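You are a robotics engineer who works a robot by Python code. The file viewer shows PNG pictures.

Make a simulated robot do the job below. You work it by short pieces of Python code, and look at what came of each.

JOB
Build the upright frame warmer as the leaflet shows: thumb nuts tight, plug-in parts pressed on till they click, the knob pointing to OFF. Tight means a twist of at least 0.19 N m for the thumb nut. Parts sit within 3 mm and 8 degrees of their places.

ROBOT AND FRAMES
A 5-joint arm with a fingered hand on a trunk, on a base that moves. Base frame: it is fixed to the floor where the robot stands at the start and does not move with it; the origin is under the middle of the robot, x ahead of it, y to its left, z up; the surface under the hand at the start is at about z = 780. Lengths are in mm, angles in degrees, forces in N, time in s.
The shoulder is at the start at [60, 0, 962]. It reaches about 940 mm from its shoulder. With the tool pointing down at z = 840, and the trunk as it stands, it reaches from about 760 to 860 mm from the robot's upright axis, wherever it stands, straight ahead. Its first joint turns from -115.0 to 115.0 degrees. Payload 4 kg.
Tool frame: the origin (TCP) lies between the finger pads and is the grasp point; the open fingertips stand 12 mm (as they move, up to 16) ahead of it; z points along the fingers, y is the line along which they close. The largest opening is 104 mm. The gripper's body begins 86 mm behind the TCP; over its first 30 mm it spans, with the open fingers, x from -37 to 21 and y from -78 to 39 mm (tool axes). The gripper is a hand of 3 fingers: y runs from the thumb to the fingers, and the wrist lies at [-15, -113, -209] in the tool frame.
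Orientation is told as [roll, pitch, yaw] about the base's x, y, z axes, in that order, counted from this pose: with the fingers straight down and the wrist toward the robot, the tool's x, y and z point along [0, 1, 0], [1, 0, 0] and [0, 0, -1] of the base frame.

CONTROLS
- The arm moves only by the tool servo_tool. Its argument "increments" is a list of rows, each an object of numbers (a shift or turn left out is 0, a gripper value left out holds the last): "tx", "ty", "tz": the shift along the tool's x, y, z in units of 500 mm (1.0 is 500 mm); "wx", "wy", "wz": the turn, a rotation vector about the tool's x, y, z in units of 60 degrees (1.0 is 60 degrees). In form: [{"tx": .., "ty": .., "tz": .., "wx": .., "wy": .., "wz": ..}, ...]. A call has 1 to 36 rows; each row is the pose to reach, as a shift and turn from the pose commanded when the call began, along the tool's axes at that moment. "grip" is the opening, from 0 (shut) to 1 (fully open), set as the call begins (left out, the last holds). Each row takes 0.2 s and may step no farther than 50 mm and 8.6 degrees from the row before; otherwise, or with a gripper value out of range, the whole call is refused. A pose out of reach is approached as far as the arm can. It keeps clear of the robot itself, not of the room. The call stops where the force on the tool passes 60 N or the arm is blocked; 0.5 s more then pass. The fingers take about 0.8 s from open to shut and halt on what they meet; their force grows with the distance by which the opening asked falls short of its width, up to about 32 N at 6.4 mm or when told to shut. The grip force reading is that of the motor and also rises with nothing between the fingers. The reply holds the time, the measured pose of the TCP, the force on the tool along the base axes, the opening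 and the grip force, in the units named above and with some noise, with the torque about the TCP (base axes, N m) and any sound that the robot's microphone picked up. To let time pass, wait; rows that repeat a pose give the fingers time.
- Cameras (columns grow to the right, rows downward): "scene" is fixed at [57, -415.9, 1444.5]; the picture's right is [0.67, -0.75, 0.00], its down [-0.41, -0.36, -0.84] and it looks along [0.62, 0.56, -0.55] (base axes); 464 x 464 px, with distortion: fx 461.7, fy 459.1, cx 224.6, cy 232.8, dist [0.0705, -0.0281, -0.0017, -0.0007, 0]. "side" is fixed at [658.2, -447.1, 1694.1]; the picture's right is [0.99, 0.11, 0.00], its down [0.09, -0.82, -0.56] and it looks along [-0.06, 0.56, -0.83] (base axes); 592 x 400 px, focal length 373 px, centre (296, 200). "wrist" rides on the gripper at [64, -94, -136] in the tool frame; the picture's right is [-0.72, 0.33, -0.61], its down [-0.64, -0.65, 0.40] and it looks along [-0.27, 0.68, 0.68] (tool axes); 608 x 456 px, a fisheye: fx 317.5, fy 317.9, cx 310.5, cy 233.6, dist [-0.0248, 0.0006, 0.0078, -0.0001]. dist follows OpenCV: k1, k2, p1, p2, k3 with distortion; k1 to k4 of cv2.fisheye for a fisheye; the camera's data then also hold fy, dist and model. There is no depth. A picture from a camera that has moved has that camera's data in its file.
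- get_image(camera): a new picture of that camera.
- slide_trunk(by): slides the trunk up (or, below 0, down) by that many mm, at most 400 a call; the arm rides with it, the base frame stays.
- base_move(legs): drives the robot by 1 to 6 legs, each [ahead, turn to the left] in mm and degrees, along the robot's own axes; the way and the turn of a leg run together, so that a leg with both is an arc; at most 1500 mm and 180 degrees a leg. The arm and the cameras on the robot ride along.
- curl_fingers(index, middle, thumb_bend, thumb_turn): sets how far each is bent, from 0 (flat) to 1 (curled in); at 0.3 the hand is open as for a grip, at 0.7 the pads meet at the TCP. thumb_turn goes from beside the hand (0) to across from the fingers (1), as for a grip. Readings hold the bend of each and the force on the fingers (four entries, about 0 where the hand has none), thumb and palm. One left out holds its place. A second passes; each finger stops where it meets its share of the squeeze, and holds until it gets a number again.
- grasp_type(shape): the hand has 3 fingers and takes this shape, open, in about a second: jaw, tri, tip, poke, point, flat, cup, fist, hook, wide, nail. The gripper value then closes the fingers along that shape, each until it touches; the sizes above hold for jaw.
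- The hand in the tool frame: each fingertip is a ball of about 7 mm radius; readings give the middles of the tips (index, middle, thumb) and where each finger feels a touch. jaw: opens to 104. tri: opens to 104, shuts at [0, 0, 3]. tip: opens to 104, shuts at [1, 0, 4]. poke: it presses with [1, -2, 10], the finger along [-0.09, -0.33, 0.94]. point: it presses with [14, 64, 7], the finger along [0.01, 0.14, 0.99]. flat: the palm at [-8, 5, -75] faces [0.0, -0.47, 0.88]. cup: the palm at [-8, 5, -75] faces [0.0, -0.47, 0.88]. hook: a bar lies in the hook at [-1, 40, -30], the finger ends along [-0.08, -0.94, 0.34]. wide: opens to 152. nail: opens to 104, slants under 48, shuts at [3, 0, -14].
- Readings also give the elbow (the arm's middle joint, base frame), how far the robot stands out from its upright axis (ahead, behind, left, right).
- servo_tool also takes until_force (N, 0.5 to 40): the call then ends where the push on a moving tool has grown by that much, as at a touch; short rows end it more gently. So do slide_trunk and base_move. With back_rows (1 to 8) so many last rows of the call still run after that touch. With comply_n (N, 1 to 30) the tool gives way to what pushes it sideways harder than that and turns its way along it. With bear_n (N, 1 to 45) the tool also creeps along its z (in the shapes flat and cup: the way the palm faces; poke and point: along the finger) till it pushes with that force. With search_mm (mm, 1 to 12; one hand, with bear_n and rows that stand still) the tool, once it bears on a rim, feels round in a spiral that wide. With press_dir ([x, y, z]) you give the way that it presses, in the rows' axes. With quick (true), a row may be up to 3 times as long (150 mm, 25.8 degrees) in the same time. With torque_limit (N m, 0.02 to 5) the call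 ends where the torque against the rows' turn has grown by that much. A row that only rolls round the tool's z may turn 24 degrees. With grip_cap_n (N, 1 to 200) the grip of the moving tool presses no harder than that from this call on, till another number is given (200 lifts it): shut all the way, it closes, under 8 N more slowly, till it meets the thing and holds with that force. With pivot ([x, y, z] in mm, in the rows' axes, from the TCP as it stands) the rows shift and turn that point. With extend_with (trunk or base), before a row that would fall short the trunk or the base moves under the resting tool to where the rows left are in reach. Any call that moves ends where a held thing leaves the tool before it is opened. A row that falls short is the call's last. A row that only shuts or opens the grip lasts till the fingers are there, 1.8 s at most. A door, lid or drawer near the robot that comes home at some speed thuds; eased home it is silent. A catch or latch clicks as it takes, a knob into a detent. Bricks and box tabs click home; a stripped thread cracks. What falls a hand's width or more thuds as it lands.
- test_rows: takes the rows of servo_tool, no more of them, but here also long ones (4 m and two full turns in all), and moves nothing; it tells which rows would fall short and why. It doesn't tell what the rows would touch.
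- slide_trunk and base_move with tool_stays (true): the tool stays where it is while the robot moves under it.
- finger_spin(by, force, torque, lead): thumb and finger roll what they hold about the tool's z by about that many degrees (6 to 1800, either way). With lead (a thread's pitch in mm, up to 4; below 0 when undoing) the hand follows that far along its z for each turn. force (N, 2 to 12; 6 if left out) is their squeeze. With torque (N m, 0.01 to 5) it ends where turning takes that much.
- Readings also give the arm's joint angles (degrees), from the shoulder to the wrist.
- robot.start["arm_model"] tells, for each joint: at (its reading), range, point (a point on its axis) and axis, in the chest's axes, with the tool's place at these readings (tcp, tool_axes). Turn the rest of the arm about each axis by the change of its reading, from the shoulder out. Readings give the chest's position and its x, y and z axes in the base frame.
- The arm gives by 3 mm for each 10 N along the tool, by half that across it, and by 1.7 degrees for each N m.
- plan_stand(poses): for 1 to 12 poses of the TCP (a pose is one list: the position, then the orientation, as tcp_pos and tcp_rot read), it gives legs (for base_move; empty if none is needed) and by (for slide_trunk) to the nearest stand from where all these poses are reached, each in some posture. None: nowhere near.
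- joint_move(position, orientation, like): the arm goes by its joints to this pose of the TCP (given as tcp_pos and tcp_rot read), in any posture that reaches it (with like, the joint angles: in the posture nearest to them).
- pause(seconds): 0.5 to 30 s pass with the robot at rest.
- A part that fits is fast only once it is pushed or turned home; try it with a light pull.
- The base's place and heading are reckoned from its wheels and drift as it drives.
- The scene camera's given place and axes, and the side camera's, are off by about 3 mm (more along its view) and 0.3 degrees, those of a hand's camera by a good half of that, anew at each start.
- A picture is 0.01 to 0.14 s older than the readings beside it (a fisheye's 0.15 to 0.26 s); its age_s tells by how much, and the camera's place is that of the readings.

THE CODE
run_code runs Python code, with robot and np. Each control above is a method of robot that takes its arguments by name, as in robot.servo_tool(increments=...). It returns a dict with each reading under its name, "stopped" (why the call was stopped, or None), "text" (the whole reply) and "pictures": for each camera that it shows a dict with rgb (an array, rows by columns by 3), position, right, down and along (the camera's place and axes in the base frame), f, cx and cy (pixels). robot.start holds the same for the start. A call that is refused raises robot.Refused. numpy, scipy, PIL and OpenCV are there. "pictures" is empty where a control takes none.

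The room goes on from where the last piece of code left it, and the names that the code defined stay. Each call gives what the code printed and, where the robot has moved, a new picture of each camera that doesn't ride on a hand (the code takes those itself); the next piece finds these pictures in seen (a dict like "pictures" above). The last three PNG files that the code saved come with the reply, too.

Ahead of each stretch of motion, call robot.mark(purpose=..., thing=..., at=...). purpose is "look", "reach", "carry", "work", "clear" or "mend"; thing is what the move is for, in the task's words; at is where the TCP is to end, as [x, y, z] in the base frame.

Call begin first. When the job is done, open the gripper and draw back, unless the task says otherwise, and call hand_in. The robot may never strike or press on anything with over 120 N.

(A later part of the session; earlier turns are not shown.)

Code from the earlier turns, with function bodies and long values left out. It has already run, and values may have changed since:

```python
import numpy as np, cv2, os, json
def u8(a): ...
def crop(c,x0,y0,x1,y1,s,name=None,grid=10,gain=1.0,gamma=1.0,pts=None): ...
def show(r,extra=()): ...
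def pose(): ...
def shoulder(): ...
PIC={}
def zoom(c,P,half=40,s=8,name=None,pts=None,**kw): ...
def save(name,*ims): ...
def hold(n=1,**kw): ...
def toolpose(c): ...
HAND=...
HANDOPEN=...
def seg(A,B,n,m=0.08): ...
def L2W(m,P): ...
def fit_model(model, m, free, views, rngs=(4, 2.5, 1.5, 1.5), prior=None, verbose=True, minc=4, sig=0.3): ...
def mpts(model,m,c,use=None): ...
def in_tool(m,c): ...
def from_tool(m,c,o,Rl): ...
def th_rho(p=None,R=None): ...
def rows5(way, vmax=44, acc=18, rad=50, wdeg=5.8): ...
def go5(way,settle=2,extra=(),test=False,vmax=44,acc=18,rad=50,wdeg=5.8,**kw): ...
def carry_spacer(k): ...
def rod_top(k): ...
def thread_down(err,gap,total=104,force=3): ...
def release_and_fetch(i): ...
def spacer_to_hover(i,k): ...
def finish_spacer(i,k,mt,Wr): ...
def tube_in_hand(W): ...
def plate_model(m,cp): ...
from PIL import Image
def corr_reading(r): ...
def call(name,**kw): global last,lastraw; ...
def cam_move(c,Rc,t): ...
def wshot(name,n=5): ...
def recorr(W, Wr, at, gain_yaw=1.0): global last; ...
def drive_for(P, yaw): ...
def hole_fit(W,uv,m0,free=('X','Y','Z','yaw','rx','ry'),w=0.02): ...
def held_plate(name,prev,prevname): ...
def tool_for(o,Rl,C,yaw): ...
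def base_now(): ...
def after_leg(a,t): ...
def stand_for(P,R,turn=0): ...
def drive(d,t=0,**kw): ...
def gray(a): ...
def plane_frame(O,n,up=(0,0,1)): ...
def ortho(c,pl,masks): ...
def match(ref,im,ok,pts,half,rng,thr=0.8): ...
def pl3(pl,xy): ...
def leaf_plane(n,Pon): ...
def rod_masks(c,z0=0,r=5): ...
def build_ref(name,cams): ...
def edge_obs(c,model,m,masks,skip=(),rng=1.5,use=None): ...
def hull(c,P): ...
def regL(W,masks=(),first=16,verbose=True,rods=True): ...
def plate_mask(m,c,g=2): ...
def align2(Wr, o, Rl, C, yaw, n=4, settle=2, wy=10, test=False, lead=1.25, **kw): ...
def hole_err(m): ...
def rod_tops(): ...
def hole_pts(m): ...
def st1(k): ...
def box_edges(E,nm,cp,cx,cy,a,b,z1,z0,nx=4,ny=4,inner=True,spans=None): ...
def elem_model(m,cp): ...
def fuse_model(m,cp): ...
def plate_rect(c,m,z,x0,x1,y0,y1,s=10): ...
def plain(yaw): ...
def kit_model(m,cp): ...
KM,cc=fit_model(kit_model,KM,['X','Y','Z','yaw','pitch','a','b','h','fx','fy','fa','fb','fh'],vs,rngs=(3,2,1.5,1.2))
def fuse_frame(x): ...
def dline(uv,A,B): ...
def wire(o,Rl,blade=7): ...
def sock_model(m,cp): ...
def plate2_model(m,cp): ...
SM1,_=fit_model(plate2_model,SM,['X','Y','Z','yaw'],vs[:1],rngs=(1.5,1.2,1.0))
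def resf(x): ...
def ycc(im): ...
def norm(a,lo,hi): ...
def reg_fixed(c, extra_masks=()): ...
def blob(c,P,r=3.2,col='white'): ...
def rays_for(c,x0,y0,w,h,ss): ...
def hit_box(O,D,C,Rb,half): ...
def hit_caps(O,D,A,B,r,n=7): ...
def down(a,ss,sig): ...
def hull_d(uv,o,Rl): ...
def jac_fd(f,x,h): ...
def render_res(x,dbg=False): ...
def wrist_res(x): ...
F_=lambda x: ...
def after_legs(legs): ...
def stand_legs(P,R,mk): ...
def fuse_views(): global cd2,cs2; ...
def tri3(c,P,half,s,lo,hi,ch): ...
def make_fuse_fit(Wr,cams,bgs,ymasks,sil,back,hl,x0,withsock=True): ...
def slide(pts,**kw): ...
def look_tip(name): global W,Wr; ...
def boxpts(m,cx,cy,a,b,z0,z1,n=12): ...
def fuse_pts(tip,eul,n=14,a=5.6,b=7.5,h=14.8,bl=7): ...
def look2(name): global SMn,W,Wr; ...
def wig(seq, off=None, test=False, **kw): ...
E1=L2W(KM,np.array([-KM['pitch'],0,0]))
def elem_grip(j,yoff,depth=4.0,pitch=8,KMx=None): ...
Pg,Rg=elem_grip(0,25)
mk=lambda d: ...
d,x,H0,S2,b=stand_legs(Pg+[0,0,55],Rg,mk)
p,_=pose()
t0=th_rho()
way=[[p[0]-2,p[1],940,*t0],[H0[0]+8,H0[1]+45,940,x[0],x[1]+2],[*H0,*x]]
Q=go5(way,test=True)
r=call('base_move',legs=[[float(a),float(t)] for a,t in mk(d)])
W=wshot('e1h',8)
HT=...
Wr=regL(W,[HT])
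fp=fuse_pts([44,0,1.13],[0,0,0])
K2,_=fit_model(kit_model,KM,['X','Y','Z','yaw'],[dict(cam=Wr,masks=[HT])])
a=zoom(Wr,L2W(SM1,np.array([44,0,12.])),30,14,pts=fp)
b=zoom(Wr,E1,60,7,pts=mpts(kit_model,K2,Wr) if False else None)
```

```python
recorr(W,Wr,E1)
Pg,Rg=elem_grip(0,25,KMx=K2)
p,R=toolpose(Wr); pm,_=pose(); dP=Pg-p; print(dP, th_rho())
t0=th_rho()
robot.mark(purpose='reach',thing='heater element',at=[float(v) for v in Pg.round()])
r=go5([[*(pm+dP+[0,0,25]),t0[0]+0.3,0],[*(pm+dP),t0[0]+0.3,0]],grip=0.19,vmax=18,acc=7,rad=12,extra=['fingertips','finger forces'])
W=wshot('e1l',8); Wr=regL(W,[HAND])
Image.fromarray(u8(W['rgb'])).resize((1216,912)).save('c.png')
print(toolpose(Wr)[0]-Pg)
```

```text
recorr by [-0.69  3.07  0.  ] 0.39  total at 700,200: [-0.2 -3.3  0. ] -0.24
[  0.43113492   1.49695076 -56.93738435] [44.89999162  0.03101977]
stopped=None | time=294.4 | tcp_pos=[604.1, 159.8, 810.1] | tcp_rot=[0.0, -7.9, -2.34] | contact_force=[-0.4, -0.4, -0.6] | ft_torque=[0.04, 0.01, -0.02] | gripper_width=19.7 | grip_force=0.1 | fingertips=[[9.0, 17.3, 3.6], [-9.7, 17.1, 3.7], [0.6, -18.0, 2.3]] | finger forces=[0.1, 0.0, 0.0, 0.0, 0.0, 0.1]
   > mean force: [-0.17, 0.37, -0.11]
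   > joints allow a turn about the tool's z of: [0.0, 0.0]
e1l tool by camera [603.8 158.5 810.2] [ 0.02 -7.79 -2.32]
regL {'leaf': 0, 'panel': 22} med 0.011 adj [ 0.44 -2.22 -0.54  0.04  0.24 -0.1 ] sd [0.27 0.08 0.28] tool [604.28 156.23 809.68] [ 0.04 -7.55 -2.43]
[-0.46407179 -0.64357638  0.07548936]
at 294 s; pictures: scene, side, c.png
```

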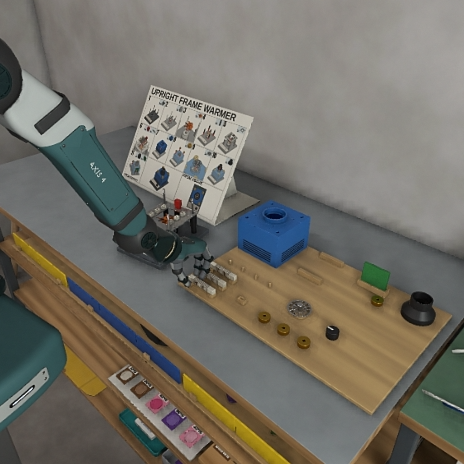

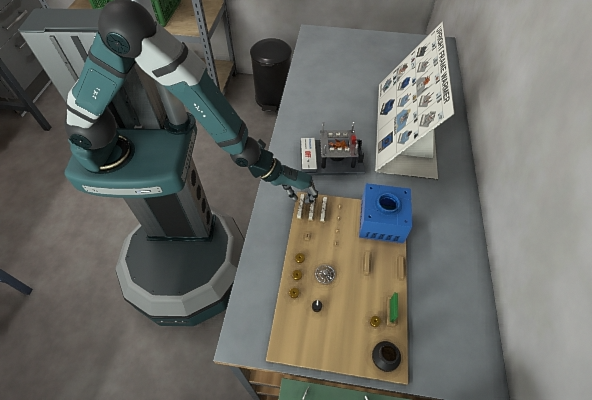

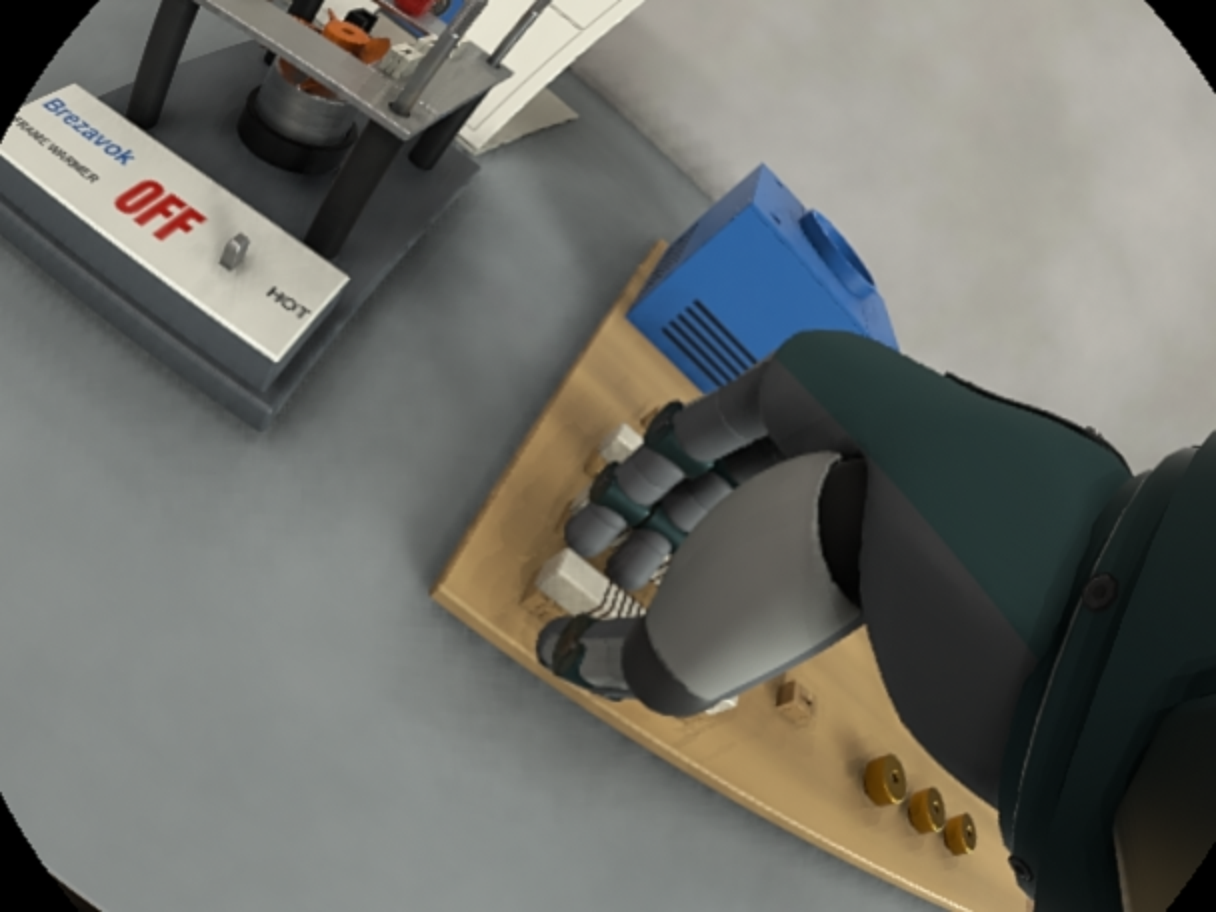

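```python
Wl=Wr
r=hold(3,grip=0.0,grip_cap_n=16)
W=wshot('e1g',8); Wr=regL(W,[HAND])
save('a.png',crop(Wl,255,255,385,375,7),crop(Wr,255,255,385,375,7,pts=mpts(kit_model,K2,Wr,['e1'])))
```

```text
stopped=None | time=296.0 | tcp_pos=[604.4, 159.9, 810.4] | tcp_rot=[0.0, -7.9, -2.34] | contact_force=[1.1, 0.5, 0.5] | ft_torque=[0.01, -0.02, 0.01] | gripper_width=5.0 | grip_force=15.8 | fingertips=[[8.8, 9.3, 4.8], [-9.1, 10.3, 2.9], [-0.3, -9.8, 3.4]] | finger forces=[8.8, 6.2, 0.0, 0.1, 13.9, 0.0]
   > mean force: [0.61, -0.01, 0.32]
   > touch: [[8.7, 5.1, 3.9], [-9.8, 5.7, 2.6], [-0.8, -4.5, 4.0]]
   > joints allow a turn about the tool's z of: [0.0, 0.0]
e1g tool by camera [604.2 158.6 810.5] [ 0.04 -7.81 -2.35]
regL {'leaf': 0, 'panel': 22} med 0.015 adj [ 0.43 -2.25 -0.39  0.04  0.23 -0.1 ] sd [0.27 0.08 0.28] tool [604.59 156.3  810.15] [ 0.07 -7.58 -2.45]
at 296 s; pictures: scene, side, a.png
```

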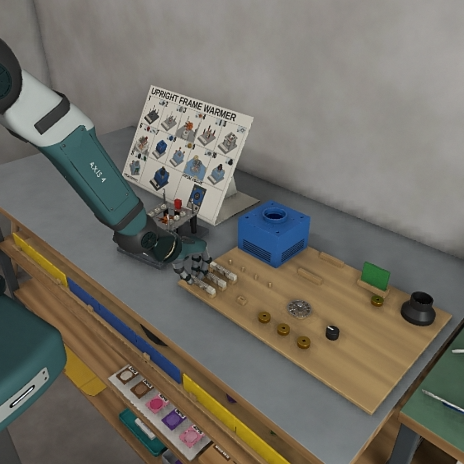

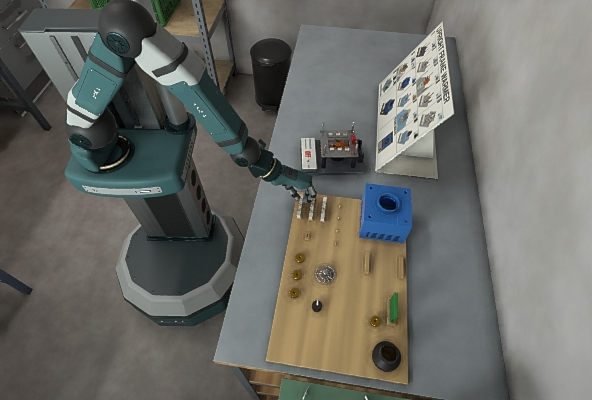

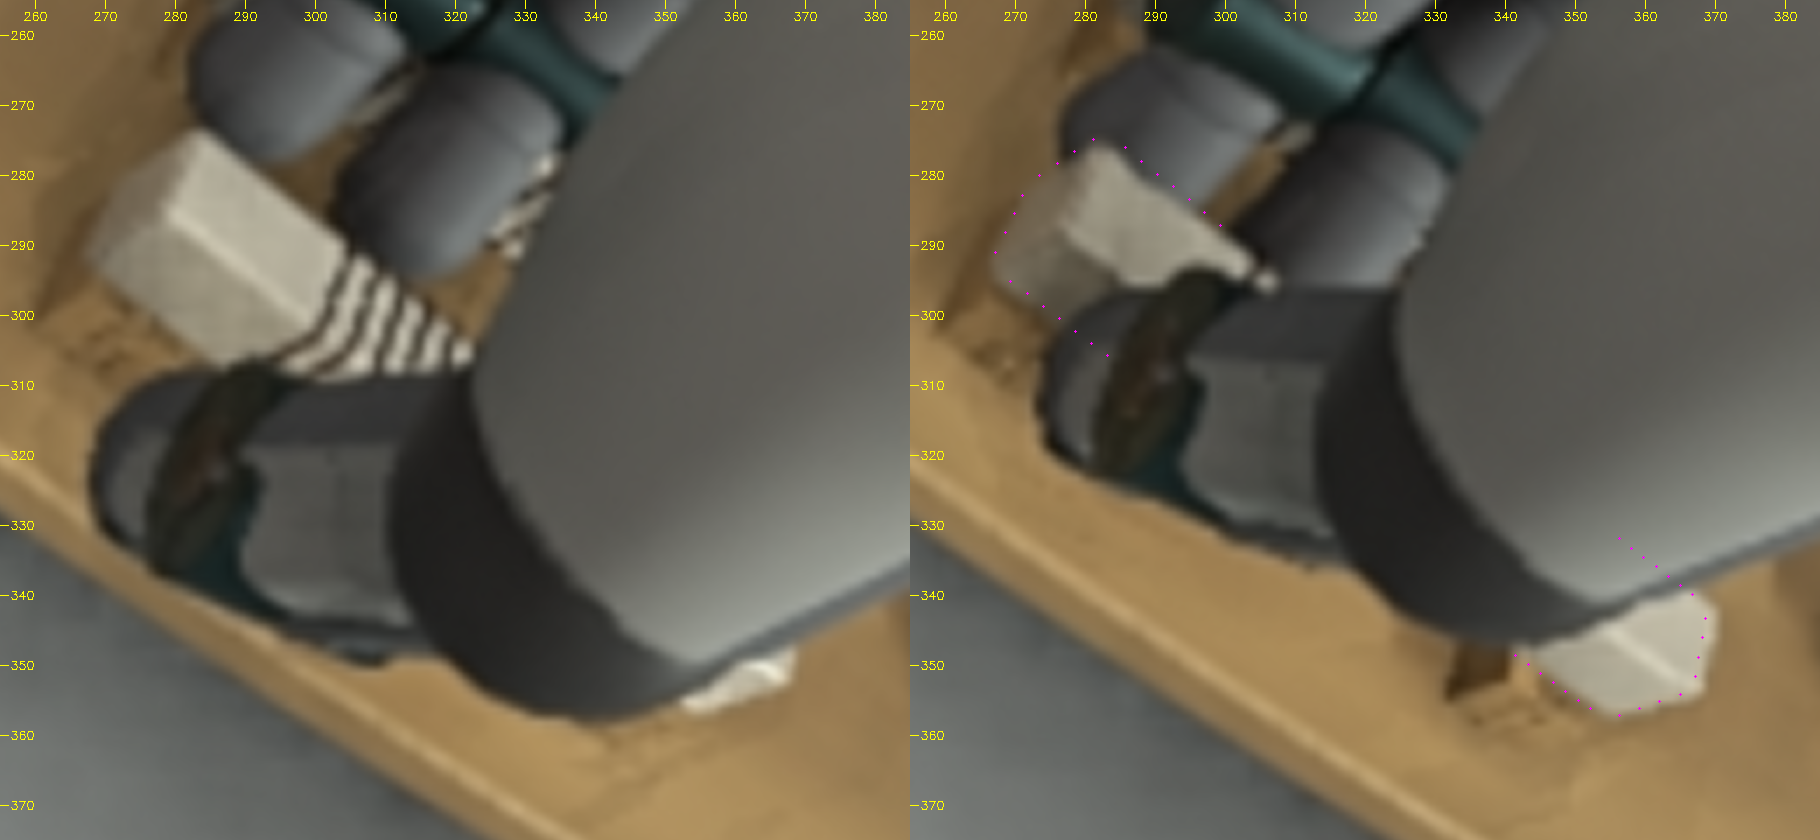

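```python
EM=dict(X=0,Y=0,Z=0,yaw=K2['yaw'],rx=0,ry=0,a=KM['a'],b=KM['b'],h=KM['h'])
EM['X'],EM['Y'],EM['Z']=L2W(K2,np.array([-K2['pitch'],0,0]))
oe,Re=in_tool(EM,Wr); print(oe)
def seatC(j,up=0,m=None): return L2W(m or SM1,np.array([23.0*j,0,8.13+10.89+up]))
Pp,Rp=tool_for(oe,Re,seatC(1,55),7.44)
d,x,H0,S2=stand_for(Pp,Rp); print(Pp,d,x,H0,S2)
robot.mark(purpose='carry',thing='heater element',at=[float(v) for v in (Pp-[0,0,55]).round()])
p,_=pose(); t0=th_rho()
way=[[p[0],p[1],p[2]+14,*t0],[p[0],p[1],p[2]+50,*t0],[*H0,*x]]
rows,Q=rows5(way,44,9,25); print(Q.round(1))
```

```text
[-24.4184321    0.48845134   0.04246687]
[716.99187055 368.33378421 928.59477837] -99.46795549411081 [44.57930426  0.10393932] [725.92006512 269.26733423 928.59477837] [  64.86289236  263.64878035 1033.        ]
[[604.4 159.9 815.6  44.9   0.2]
 [604.4 159.9 829.4  44.9   0.2]
 [605.6 161.  851.4  44.9   0.2]
 [622.7 176.3 870.6  44.9   0.1]
 [649.6 200.6 885.8  44.8   0.1]
 [676.5 224.8 900.9  44.7   0.1]
 [697.6 243.8 912.7  44.7   0.1]
 [712.9 257.6 921.3  44.6   0.1]
 [722.3 266.  926.6  44.6   0.1]
 [725.9 269.3 928.6  44.6   0.1]]
at 296 s; pictures: none, as the robot has not moved
```

```python
Wg=Wr
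r=go5(way,acc=9,rad=25,extra=['fingertips','finger forces'])
W=wshot('e1c',12); Wr=regL(W,[HAND])
Ec=from_tool(EM,Wr,oe,Re)
save('a.png',crop(Wr,255,260,385,375,12,pts=mpts(elem_model,Ec,Wr)))
Image.fromarray(u8(W['rgb'])).resize((1216,912)).save('c.png')
```

```text
stopped=None | time=298.7 | tcp_pos=[726.5, 268.9, 928.5] | tcp_rot=[0.1, -7.7, 7.76] | contact_force=[-0.7, -0.3, 0.5] | ft_torque=[-0.02, -0.03, -0.01] | gripper_width=4.6 | grip_force=15.9 | fingertips=[[8.3, 8.7, 4.6], [-9.1, 10.3, 2.9], [-0.3, -9.8, 3.4]] | finger forces=[8.3, 6.3, 0.1, 0.0, 14.7, 0.0]
   > mean force: [0.24, 0.28, -0.39]
   > touch: [[7.9, 5.0, 3.3], [-9.0, 5.3, 3.2], [-0.5, -4.9, 2.5]]
   > joints allow a turn about the tool's z of: [0.0, 0.0]
e1c tool by camera [724.8 267.7 926.7] [ 0.02 -7.69  7.68]
regL {'leaf': 92, 'panel': 21} med 0.026 adj [ 0.61 -1.72  1.2  -0.05 -0.   -0.17] sd [0.03 0.01 0.05] tool [725.45 265.97 927.93] [-0.03 -7.69  7.52]
at 299 s; pictures: scene, side, a.png, c.png
```

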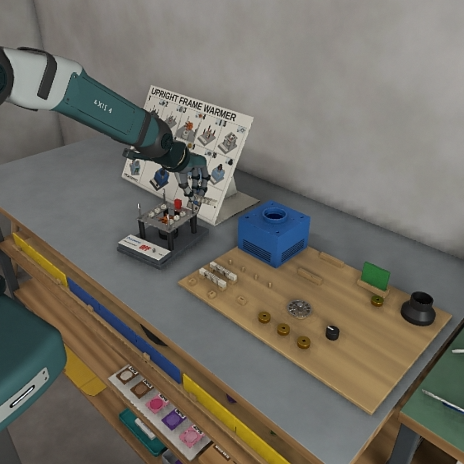

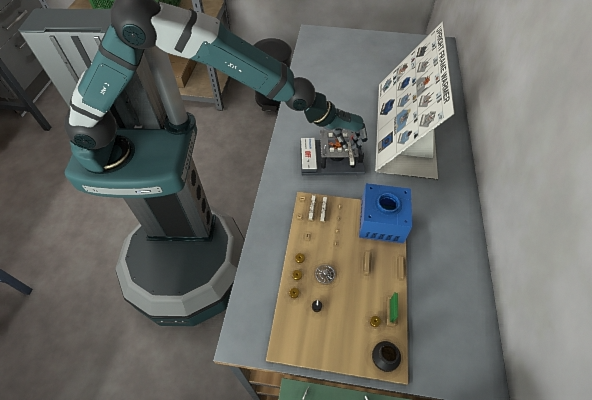

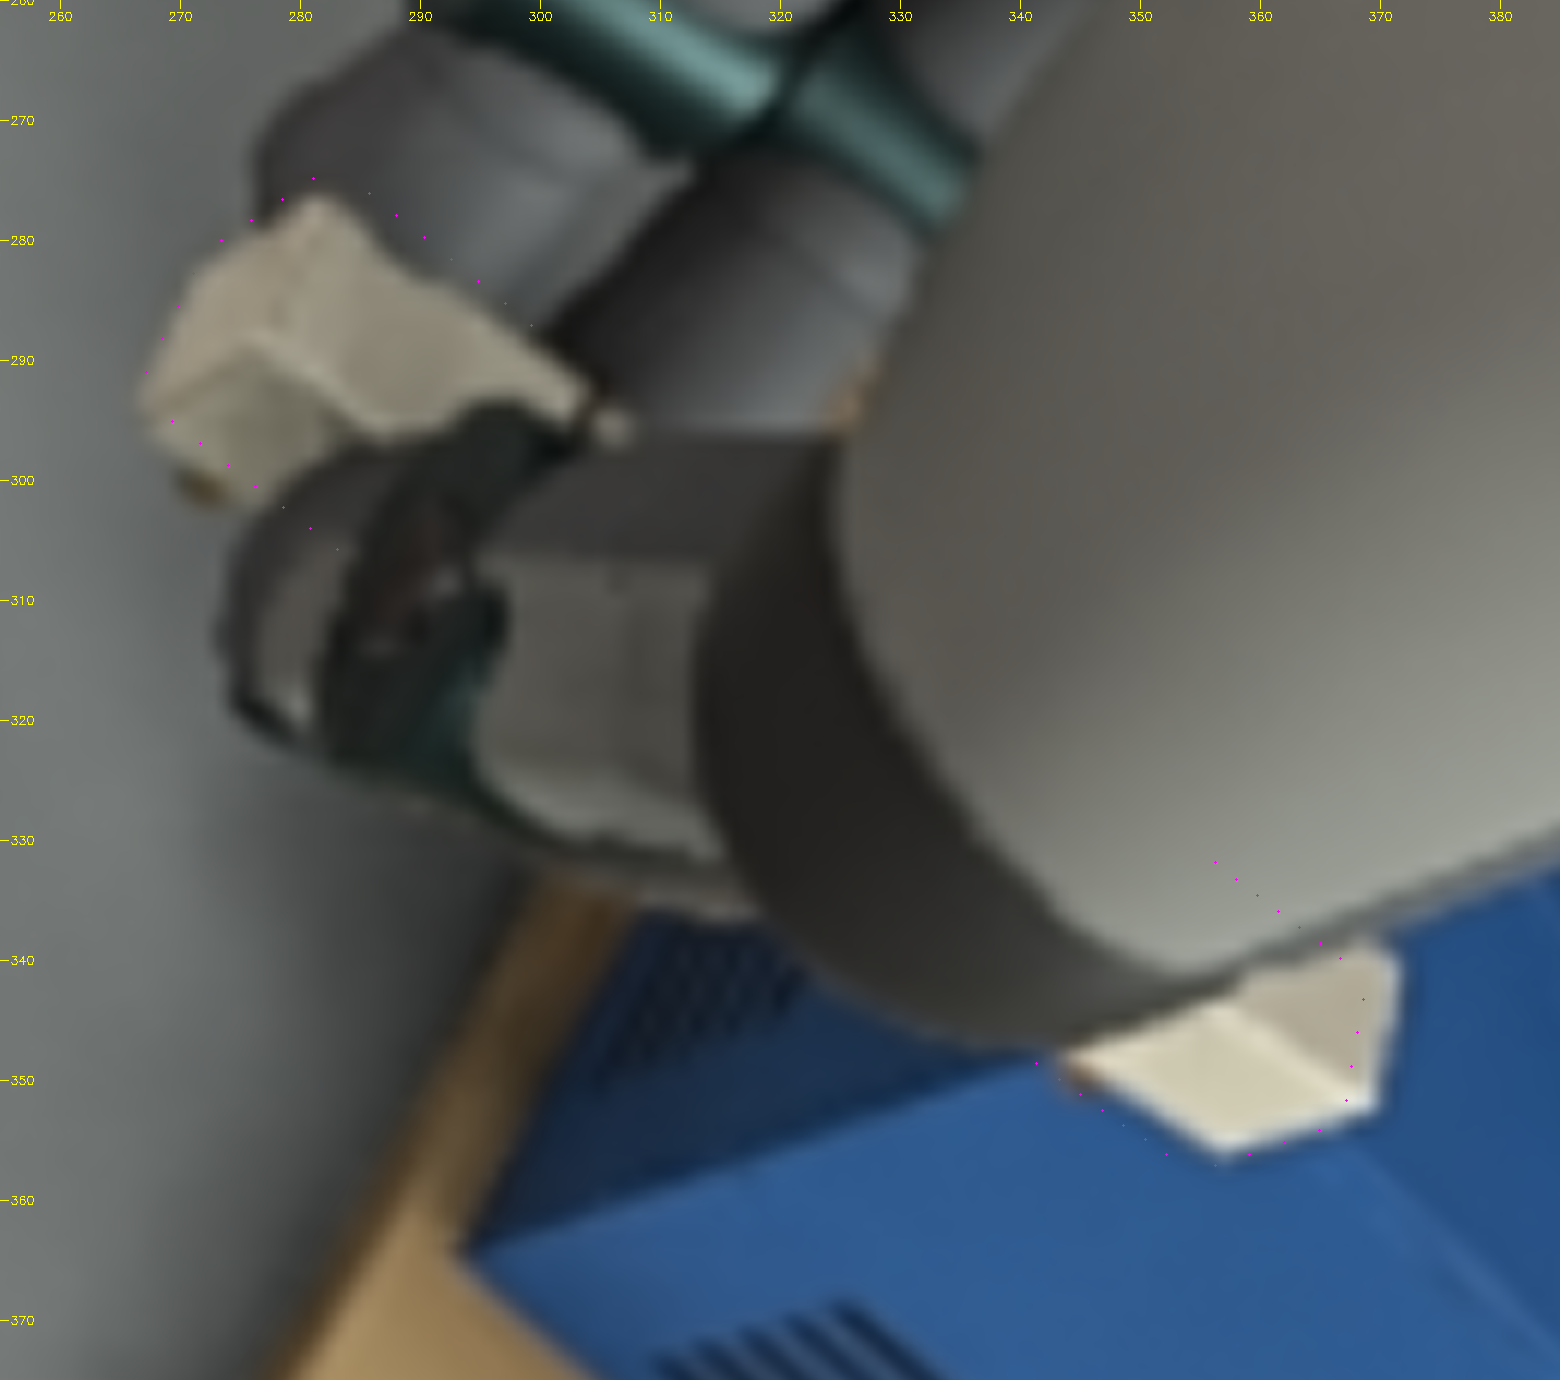

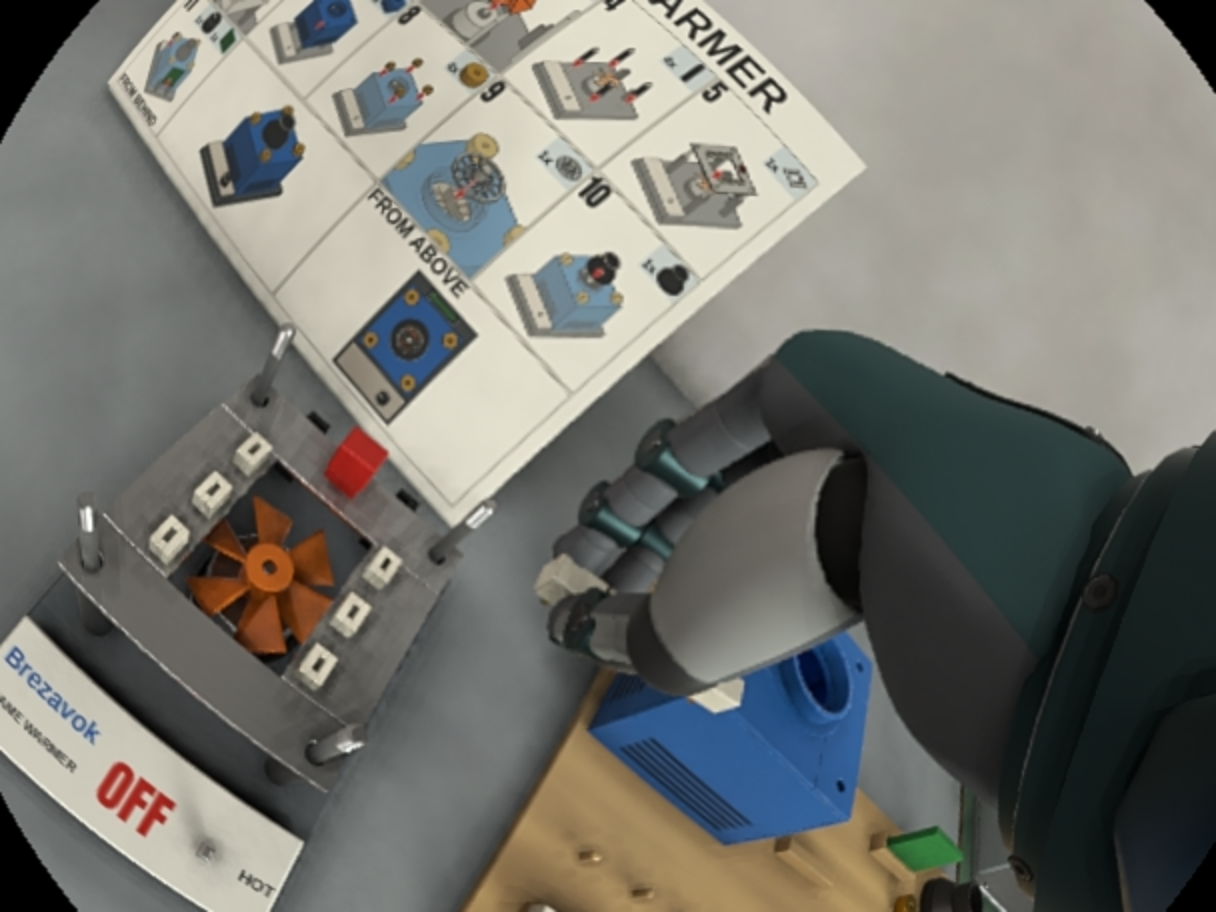

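```python
def elem2(m,cp):
    a,b,h=m['a'],m['b'],m['h']; E={}
    for nm,y0,y1 in (('L',b,b-15),('R',-b,-b+15)):
        E['tb'+nm]=seg((a,y0,0),(a,y1,0),9,0.08); E['bf'+nm]=seg((-a,y0,-h),(-a,y1,-h),9,0.08); E['tf'+nm]=seg((-a,y0,0),(-a,y1,0),9,0.08)
    E['endR']=seg((-a,-b,0),(a,-b,0),6,0.15); E['vR']=seg((-a,-b,0),(-a,-b,-h),6,0.15)
    if cp[1]>b: E['endL']=seg((-a,b,-h),(a,b,-h),6,0.15); E['vL']=seg((a,b,0),(a,b,-h),6,0.15); E['ivL']=seg((-a,b,0),(-a,b,-h),5,0.2)
    else: E['endL']=seg((-a,b,0),(a,b,0),6,0.15); E['vL']=seg((-a,b,0),(-a,b,-h),6,0.15)
    return E
THUMB=np.array([(271,320),(271,306),(276,299),(283,295),(291,294),(294,291),(303,293),(322,294),(325,280),(345,255),(400,255),(400,327),(372,339),(357,345),(345,349.5),(330,349),(316,339),(298,334)])
IDX=np.array([(283,274),(290,274),(295,281),(292,285),(284,281)])
BLD=[np.array([(268,298),(271,296),(277,301),(272,305)]),np.array([(340,346),(346,346),(349,351),(344,354)])]
def blade_pts(m,w=2.25,t=0.6,l=7):
    P=[]
    for sy in (1,-1):
        P+= [(x,sy*30.94+y,-m['h']-l) for x in np.linspace(-w,w,5) for y in (-t,t)]+[(-w,sy*30.94+y,-m['h']-z) for z in np.linspace(0,l,6) for y in (-t,t)]
    return L2W(m,np.array(P))
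def efit(Wr,E0,masks,skip=('tf','iv'),**kw):
    m,_=fit_model(elem2,E0,['X','Y','Z','yaw','rx','ry'],[dict(cam=Wr,masks=masks,skip=skip)],rngs=(3,2,1.5,1.5),**kw); return m
for c,E0 in ((Wg,EM),(Wr,Ec)):
    for sk_ in (('tf','iv'),()):
        m=efit(c,E0,[THUMB,IDX]+BLD,sk_); o_,R_=in_tool(m,c); print(o_.round(2), 'ends in tool',[(o_+R_@[0,s*31,-18]).round(2) for s in (1,-1)])
save('a.png',crop(Wr,260,268,310,318,18,pts=np.vstack([mpts(elem2,m,Wr),blade_pts(m)])),crop(Wr,330,320,380,370,18,pts=np.vstack([mpts(elem2,m,Wr),blade_pts(m)])))
```

```text
{'X': '601.53±1.81', 'Y': '132.63±0.98', 'Z': '812.02±1.99', 'yaw': '-1.35±1.34', 'rx': '-0.06±1.64', 'ry': '-5.93±2.99'}
  view n 35 med 0.13 adj [0. 0. 0. 0. 0. 0.]
[-23.77  -1.78  -2.15] ends in tool [array([ 7.22, -2.89, 15.83]), array([-54.77,  -1.7 ,  15.85])]
{'X': '602.13±1.27', 'Y': '132.28±0.71', 'Z': '811.19±1.48', 'yaw': '-2.09±0.94', 'rx': '-0.65±1.27', 'ry': '-7.18±1.31'}
  view n 48 med 0.17 adj [0. 0. 0. 0. 0. 0.]
[-24.1   -1.28  -1.25] ends in tool [array([ 6.69, -1.6 , 17.11]), array([-55.31,  -1.2 ,  16.38])]
{'X': '727.47±1.82', 'Y': '241.95±0.58', 'Z': '929.60±1.80', 'yaw': '9.30±1.29', 'rx': '-1.63±1.55', 'ry': '-4.53±3.25'}
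  view n 35 med 0.12 adj [0. 0. 0. 0. 0. 0.]
[-24.08  -0.91  -1.8 ] ends in tool [array([ 6.44, -2.89, 16.91]), array([-55.51,  -0.89,  15.43])]
{'X': '728.10±1.05', 'Y': '241.93±0.42', 'Z': '929.34±1.12', 'yaw': '9.07±0.77', 'rx': '-2.30±0.91', 'ry': '-1.39±1.45'}
  view n 50 med 0.16 adj [0. 0. 0. 0. 0. 0.]
[-24.18  -0.33  -1.46] ends in tool [array([ 6.09, -3.25, 17.53]), array([-55.84,  -1.31,  15.31])]
at 299 s; pictures: a.png
```

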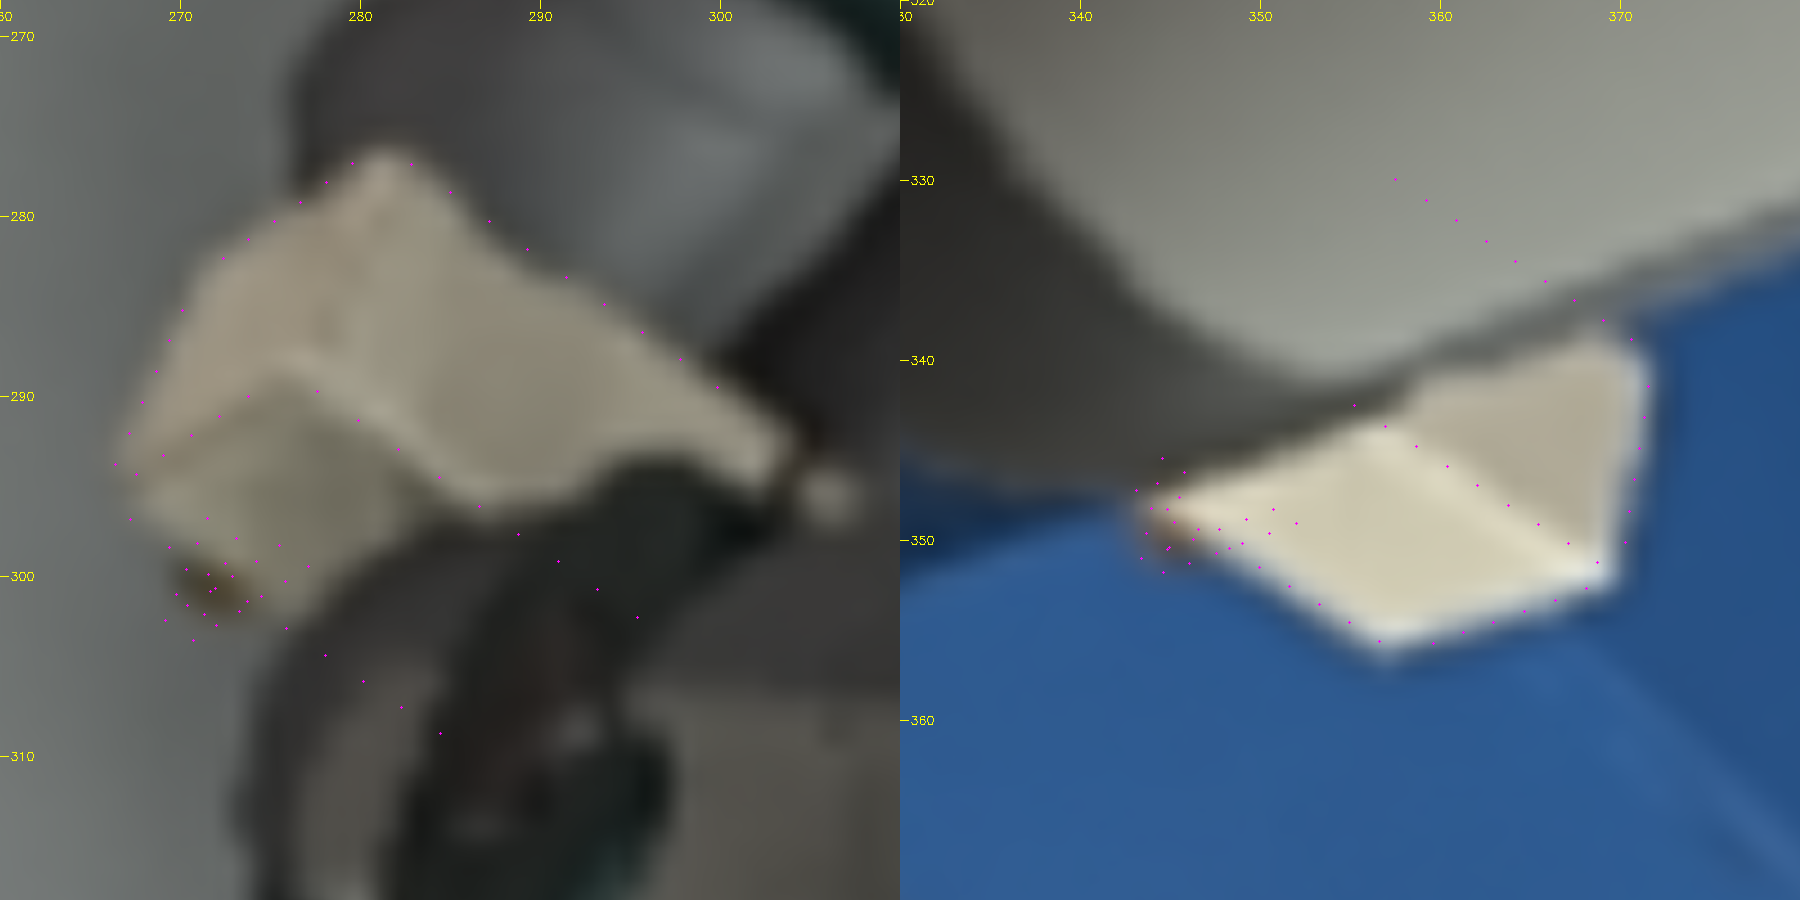

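```python
def elem3(m,cp):
    # origin at the grip point: oy along the bar, 4 mm under its top
    sh=np.array([0,-m['oy'],4.0]); g=m.get('g',0)
    E=elem2(dict(a=m['a']+g,b=m['b']+g,h=m['h']+2*g),np.asarray(cp)-sh)
    return {k:(e[0]+sh+[0,0,g],e[1]+sh+[0,0,g]) for k,e in E.items()}
def to_grip(E,oy): m=dict(E,oy=oy); m['X'],m['Y'],m['Z']=L2W(E,np.array([0,oy,-4.0])); return m
def to_top(G): m=dict(G); m['X'],m['Y'],m['Z']=L2W(G,np.array([0,-G['oy'],4.0])); return m
MK=[THUMB,IDX]+BLD
G0=dict(to_grip(EM,24.4),g=0.1)
Gl,_=fit_model(elem3,G0,['X','Y','yaw','g'],[dict(cam=Wg,masks=MK,skip=('tf','iv'))],rngs=(3,2,1.5,1.5))
print('was',{k:round(G0[k],2) for k in ('X','Y','Z','yaw')})
og,Rg_=in_tool(Gl,Wg); print('grip point in tool',og)
def efit3(Wr,G,og,Rg_,masks,st=0.3,srx=0.5,sry=3,skip=('tf','iv')):
    G=from_tool(G,Wr,og,Rg_)
    m,_=fit_model(elem3,G,['X','Y','Z','yaw','rx','ry','g'],[dict(cam=Wr,masks=masks,skip=skip)],rngs=(3,2,1.5,1.5),prior=dict(X=(G['X'],st*1.5),Y=(G['Y'],st),Z=(G['Z'],st),rx=(G['rx'],srx),ry=(G['ry'],sry),g=(G['g'],0.05)))
    print('   predicted',{k:round(G[k],2) for k in ('X','Y','Z','yaw','rx','ry')}); return m
for srx in (0.1,0.5,2):
    G1=efit3(Wr,Gl,og,Rg_,MK,srx=srx)
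G1=efit3(Wr,Gl,og,Rg_,MK)
m=to_top(G1)
save('a.png',crop(Wr,260,268,310,318,18,pts=np.vstack([mpts(elem2,m,Wr),blade_pts(m)])),crop(Wr,330,320,380,370,18,pts=np.vstack([mpts(elem2,m,Wr),blade_pts(m)])))
m_=to_top(Gl)
save('b.png',crop(Wg,260,268,310,318,18,pts=mpts(elem2,m_,Wg)),crop(Wg,330,320,380,370,18,pts=mpts(elem2,m_,Wg)))
```

```text
{'X': '603.71±0.24', 'Y': '155.79±0.16', 'yaw': '-0.16±0.40', 'g': '0.40±0.10'}
  view n 34 med 0.24 adj [0. 0. 0. 0. 0. 0.]
was {'X': np.float64(605.2), 'Y': np.float64(156.25), 'Z': np.float64(806.14), 'yaw': np.float64(-2.74)}
grip point in tool [-0.55415802 -1.38165147  3.85954208]
{'X': '724.60±0.34', 'Y': '265.14±0.14', 'Z': '924.06±0.26', 'yaw': '10.44±0.38', 'rx': '-0.13±0.10', 'ry': '-1.52±2.37', 'g': '0.40±0.05'}
  view n 32 med 0.33 adj [0. 0. 0. 0. 0. 0.]
   predicted {'X': np.float64(724.68), 'Y': np.float64(265.3), 'Z': np.float64(923.92), 'yaw': np.float64(9.8), 'rx': np.float64(-0.1), 'ry': np.float64(-0.1)}
{'X': '724.60±0.34', 'Y': '265.15±0.14', 'Z': '924.05±0.26', 'yaw': '10.48±0.36', 'rx': '-0.82±0.32', 'ry': '-2.40±2.19', 'g': '0.40±0.05'}
  view n 32 med 0.22 adj [0. 0. 0. 0. 0. 0.]
   predicted {'X': np.float64(724.68), 'Y': np.float64(265.3), 'Z': np.float64(923.92), 'yaw': np.float64(9.8), 'rx': np.float64(-0.1), 'ry': np.float64(-0.1)}
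{'X': '724.49±0.28', 'Y': '265.22±0.15', 'Z': '923.86±0.26', 'yaw': '10.37±0.33', 'rx': '-1.49±0.34', 'ry': '-1.88±2.24', 'g': '0.39±0.05'}
  view n 33 med 0.11 adj [0. 0. 0. 0. 0. 0.]
   predicted {'X': np.float64(724.68), 'Y': np.float64(265.3), 'Z': np.float64(923.92), 'yaw': np.float64(9.8), 'rx': np.float64(-0.1), 'ry': np.float64(-0.1)}
{'X': '724.60±0.34', 'Y': '265.15±0.14', 'Z': '924.05±0.26', 'yaw': '10.48±0.36', 'rx': '-0.82±0.32', 'ry': '-2.40±2.19', 'g': '0.40±0.05'}
  view n 32 med 0.22 adj [0. 0. 0. 0. 0. 0.]
   predicted {'X': np.float64(724.68), 'Y': np.float64(265.3), 'Z': np.float64(923.92), 'yaw': np.float64(9.8), 'rx': np.float64(-0.1), 'ry': np.float64(-0.1)}
at 299 s; pictures: a.png, b.png
```

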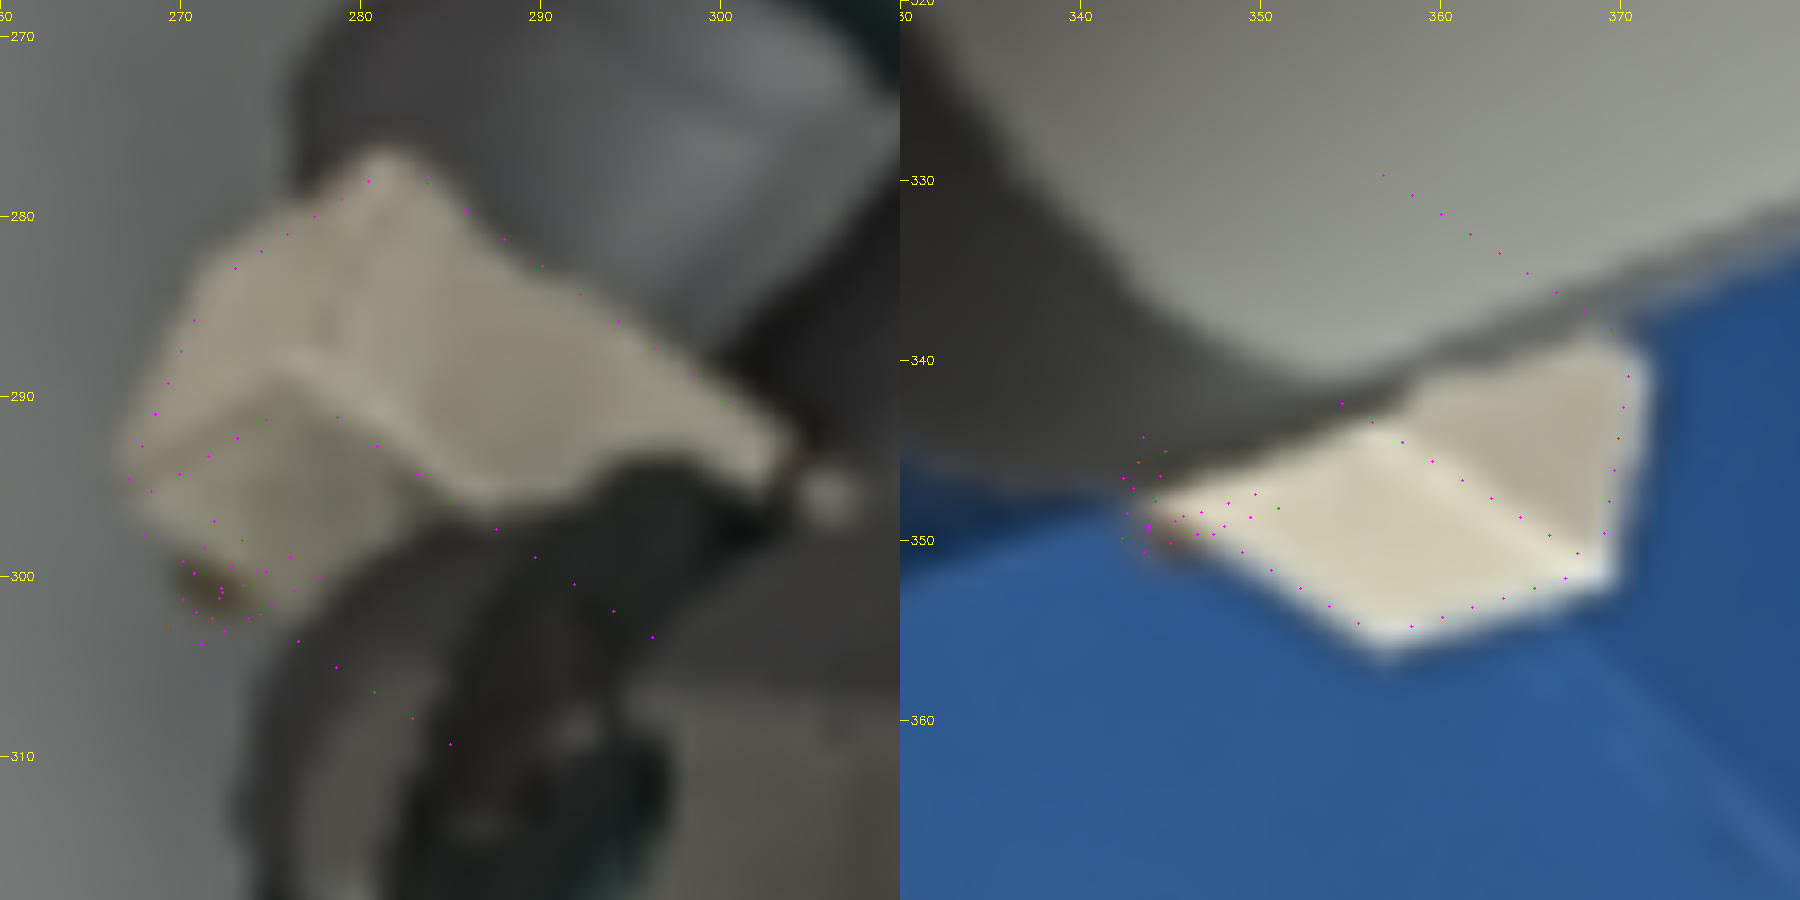

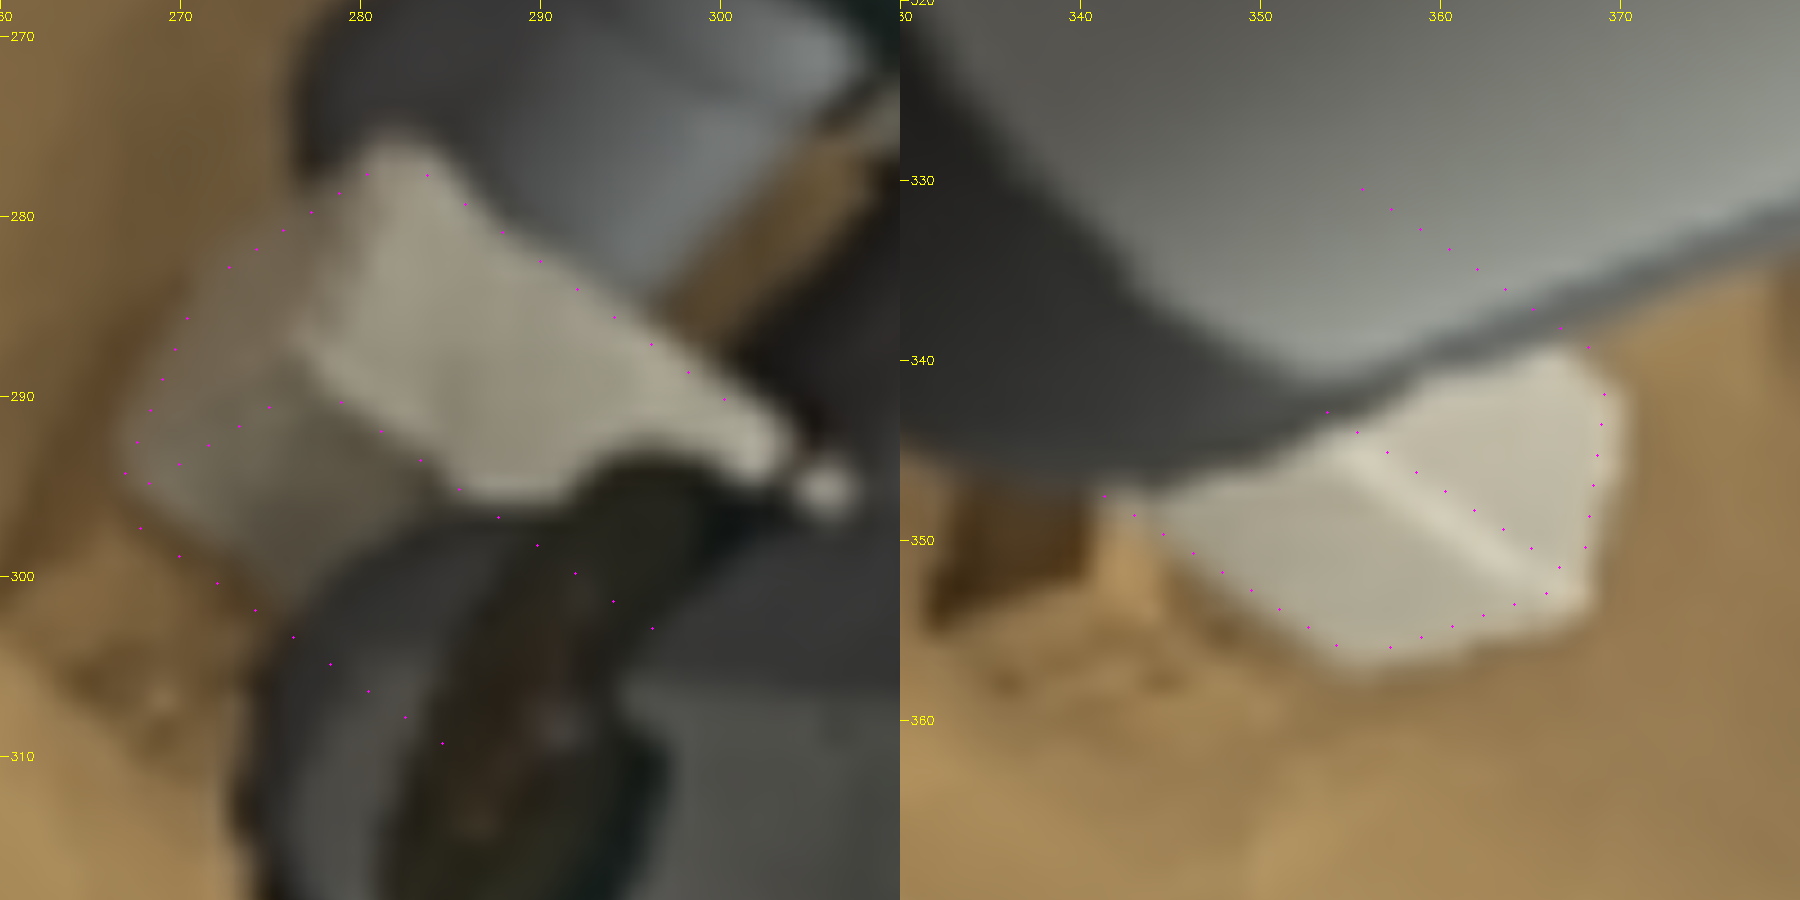

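```python
def rbox(E,nm,cp,c0,a,b,h,r,spans=((0.02,0.19),(0.81,0.98)),n=7):
    # silhouette of a rounded box whose top middle is c0
    C=np.asarray(c0,float)+[0,0,-h/2]; H=np.array([a,b,h/2])-r; cp=np.asarray(cp,float)
    for ax in range(3):
        i,j=[k for k in range(3) if k!=ax]
        for si in (1,-1):
            for sj in (1,-1):
                q=C.copy(); q[i]+=si*H[i]; q[j]+=sj*H[j]
                if ((cp[i]-q[i])*si>0)==((cp[j]-q[j])*sj>0): continue
                for t,(s0,s1) in enumerate(spans if ax==1 else ((0.1,0.9),)):
                    P=np.tile(q,(n,1)); P[:,ax]+=H[ax]*(2*np.linspace(s0,s1,n)-1); u=np.eye(3)[ax]
                    N=np.cross(P-cp,u); N/=np.linalg.norm(N,axis=1,keepdims=True); N*=np.sign(N[:,i]*si+N[:,j]*sj)[:,None]
                    E[f'{nm}_{ax}{si}{sj}{t}']=(P+r*N,P+r*N+0.5*u)
def kit2(m,cp):
    E={}
    for j,nm in enumerate(('e1','e2','e3')):
        if nm not in m.get('gone',()): rbox(E,nm,cp,(m.get('x'+nm,0)+(j-1)*m['pitch'],m.get('y'+nm,0),0),m['a'],m['b'],m['h'],m['r'])
    return E
def elem4(m,cp):
    E={}; rbox(E,'e',cp,(0,-m.get('oy',0),m.get('oz',0)),m['a'],m['b'],m['h'],m['r']); return E
KK=dict(K2,r=0.6,a=5,b=38,h=11,gone=())
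V=[dict(cam=regL(PIC['e1h'],[HT],verbose=False),masks=[HT],st=0.2,sr=0.05)]
for k in ('u_h','u_g','s2h','s1h','s3h','d8'):
    c=PIC[k]
    try:
        m_,cc=fit_model(kit_model,dict(KM,gone=('f',)),[],[dict(cam=c,masks=[HAND],st=8,sr=0.15)],rngs=(8,5,3,1.5),verbose=False)
        V.append(dict(cam=cc[0],masks=[HAND],st=3,sr=0.15))
    except Exception as e: print(k,e)
KK,cams=fit_model(kit2,KK,['X','Y','Z','yaw','a','b','h','r','pitch'],V,rngs=(2,1.5,1.5))
```

```text
Traceback (most recent call last):
  File "code181", line 29, in <module>
    KK,cams=fit_model(kit2,KK,['X','Y','Z','yaw','a','b','h','r','pitch'],V,rngs=(2,1.5,1.5))
            ~~~~~~~~~^^^^^^^^^^^^^^^^^^^^^^^^^^^^^^^^^^^^^^^^^^^^^^^^^^^^^^^^^^^^^^^^^^^^^^^^
  File "code17", line 57, in fit_model
    s=least_squares(res,np.concatenate([[m[k] for k in free]]+[adj[i] for i in ia]),diff_step=None,x_scale=1.0,max_nfev=30)
  File "code17", line 51, in res
    out.append((((uv-e)*n).sum(1))[ok])
                  ~~^~
ValueError: operands could not be broadcast together with shapes (168,2) (154,2)
at 299 s; pictures: none, as the robot has not moved
```

```python
CPS=[]
def sticky(cp):
    cp=np.asarray(cp,float)
    for q in CPS:
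        if np.linalg.norm(q-cp)<12: return q
    CPS.append(cp); return cp
def kit2(m,cp):
    E={}; cp=sticky(cp)
    for j,nm in enumerate(('e1','e2','e3')):
        if nm not in m.get('gone',()): rbox(E,nm,cp,(m.get('x'+nm,0)+(j-1)*m['pitch'],m.get('y'+nm,0),0),m['a'],m['b'],m['h'],m['r'])
    return E
def elem4(m,cp):
    E={}; rbox(E,'e',sticky(cp),(0,-m.get('oy',0),m.get('oz',0)),m['a'],m['b'],m['h'],m['r']); return E
KK,cams=fit_model(kit2,KK,['X','Y','Z','yaw','a','b','h','r','pitch'],V,rngs=(2,1.5,1.5))
```

```text
{'X': '636.52±1.18', 'Y': '130.68±0.78', 'Z': '811.38±1.50', 'yaw': '-2.62±0.07', 'a': '4.91±0.06', 'b': '37.81±0.32', 'h': '12.15±0.24', 'r': '1.20±0.21', 'pitch': '32.88±0.28'}
  view n 88 med 0.09 adj [-0.01 -0.   -0.   -0.    0.    0.01]
  view n 167 med 0.06 adj [ 0.47  0.17  0.13 -0.02  0.02 -0.  ]
  view n 168 med 0.06 adj [0.45 0.14 0.21 0.01 0.02 0.  ]
  view n 131 med 0.07 adj [ 0.2   0.06  0.09  0.    0.04 -0.  ]
  view n 122 med 0.15 adj [ 0.16 -0.21 -0.07  0.03  0.03 -0.01]
  view n 118 med 0.1 adj [ 0.21  0.1   0.13  0.01  0.05 -0.02]
  view n 98 med 0.1 adj [ 0.31  0.3   0.55 -0.01  0.04 -0.03]
at 299 s; pictures: none, as the robot has not moved
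```

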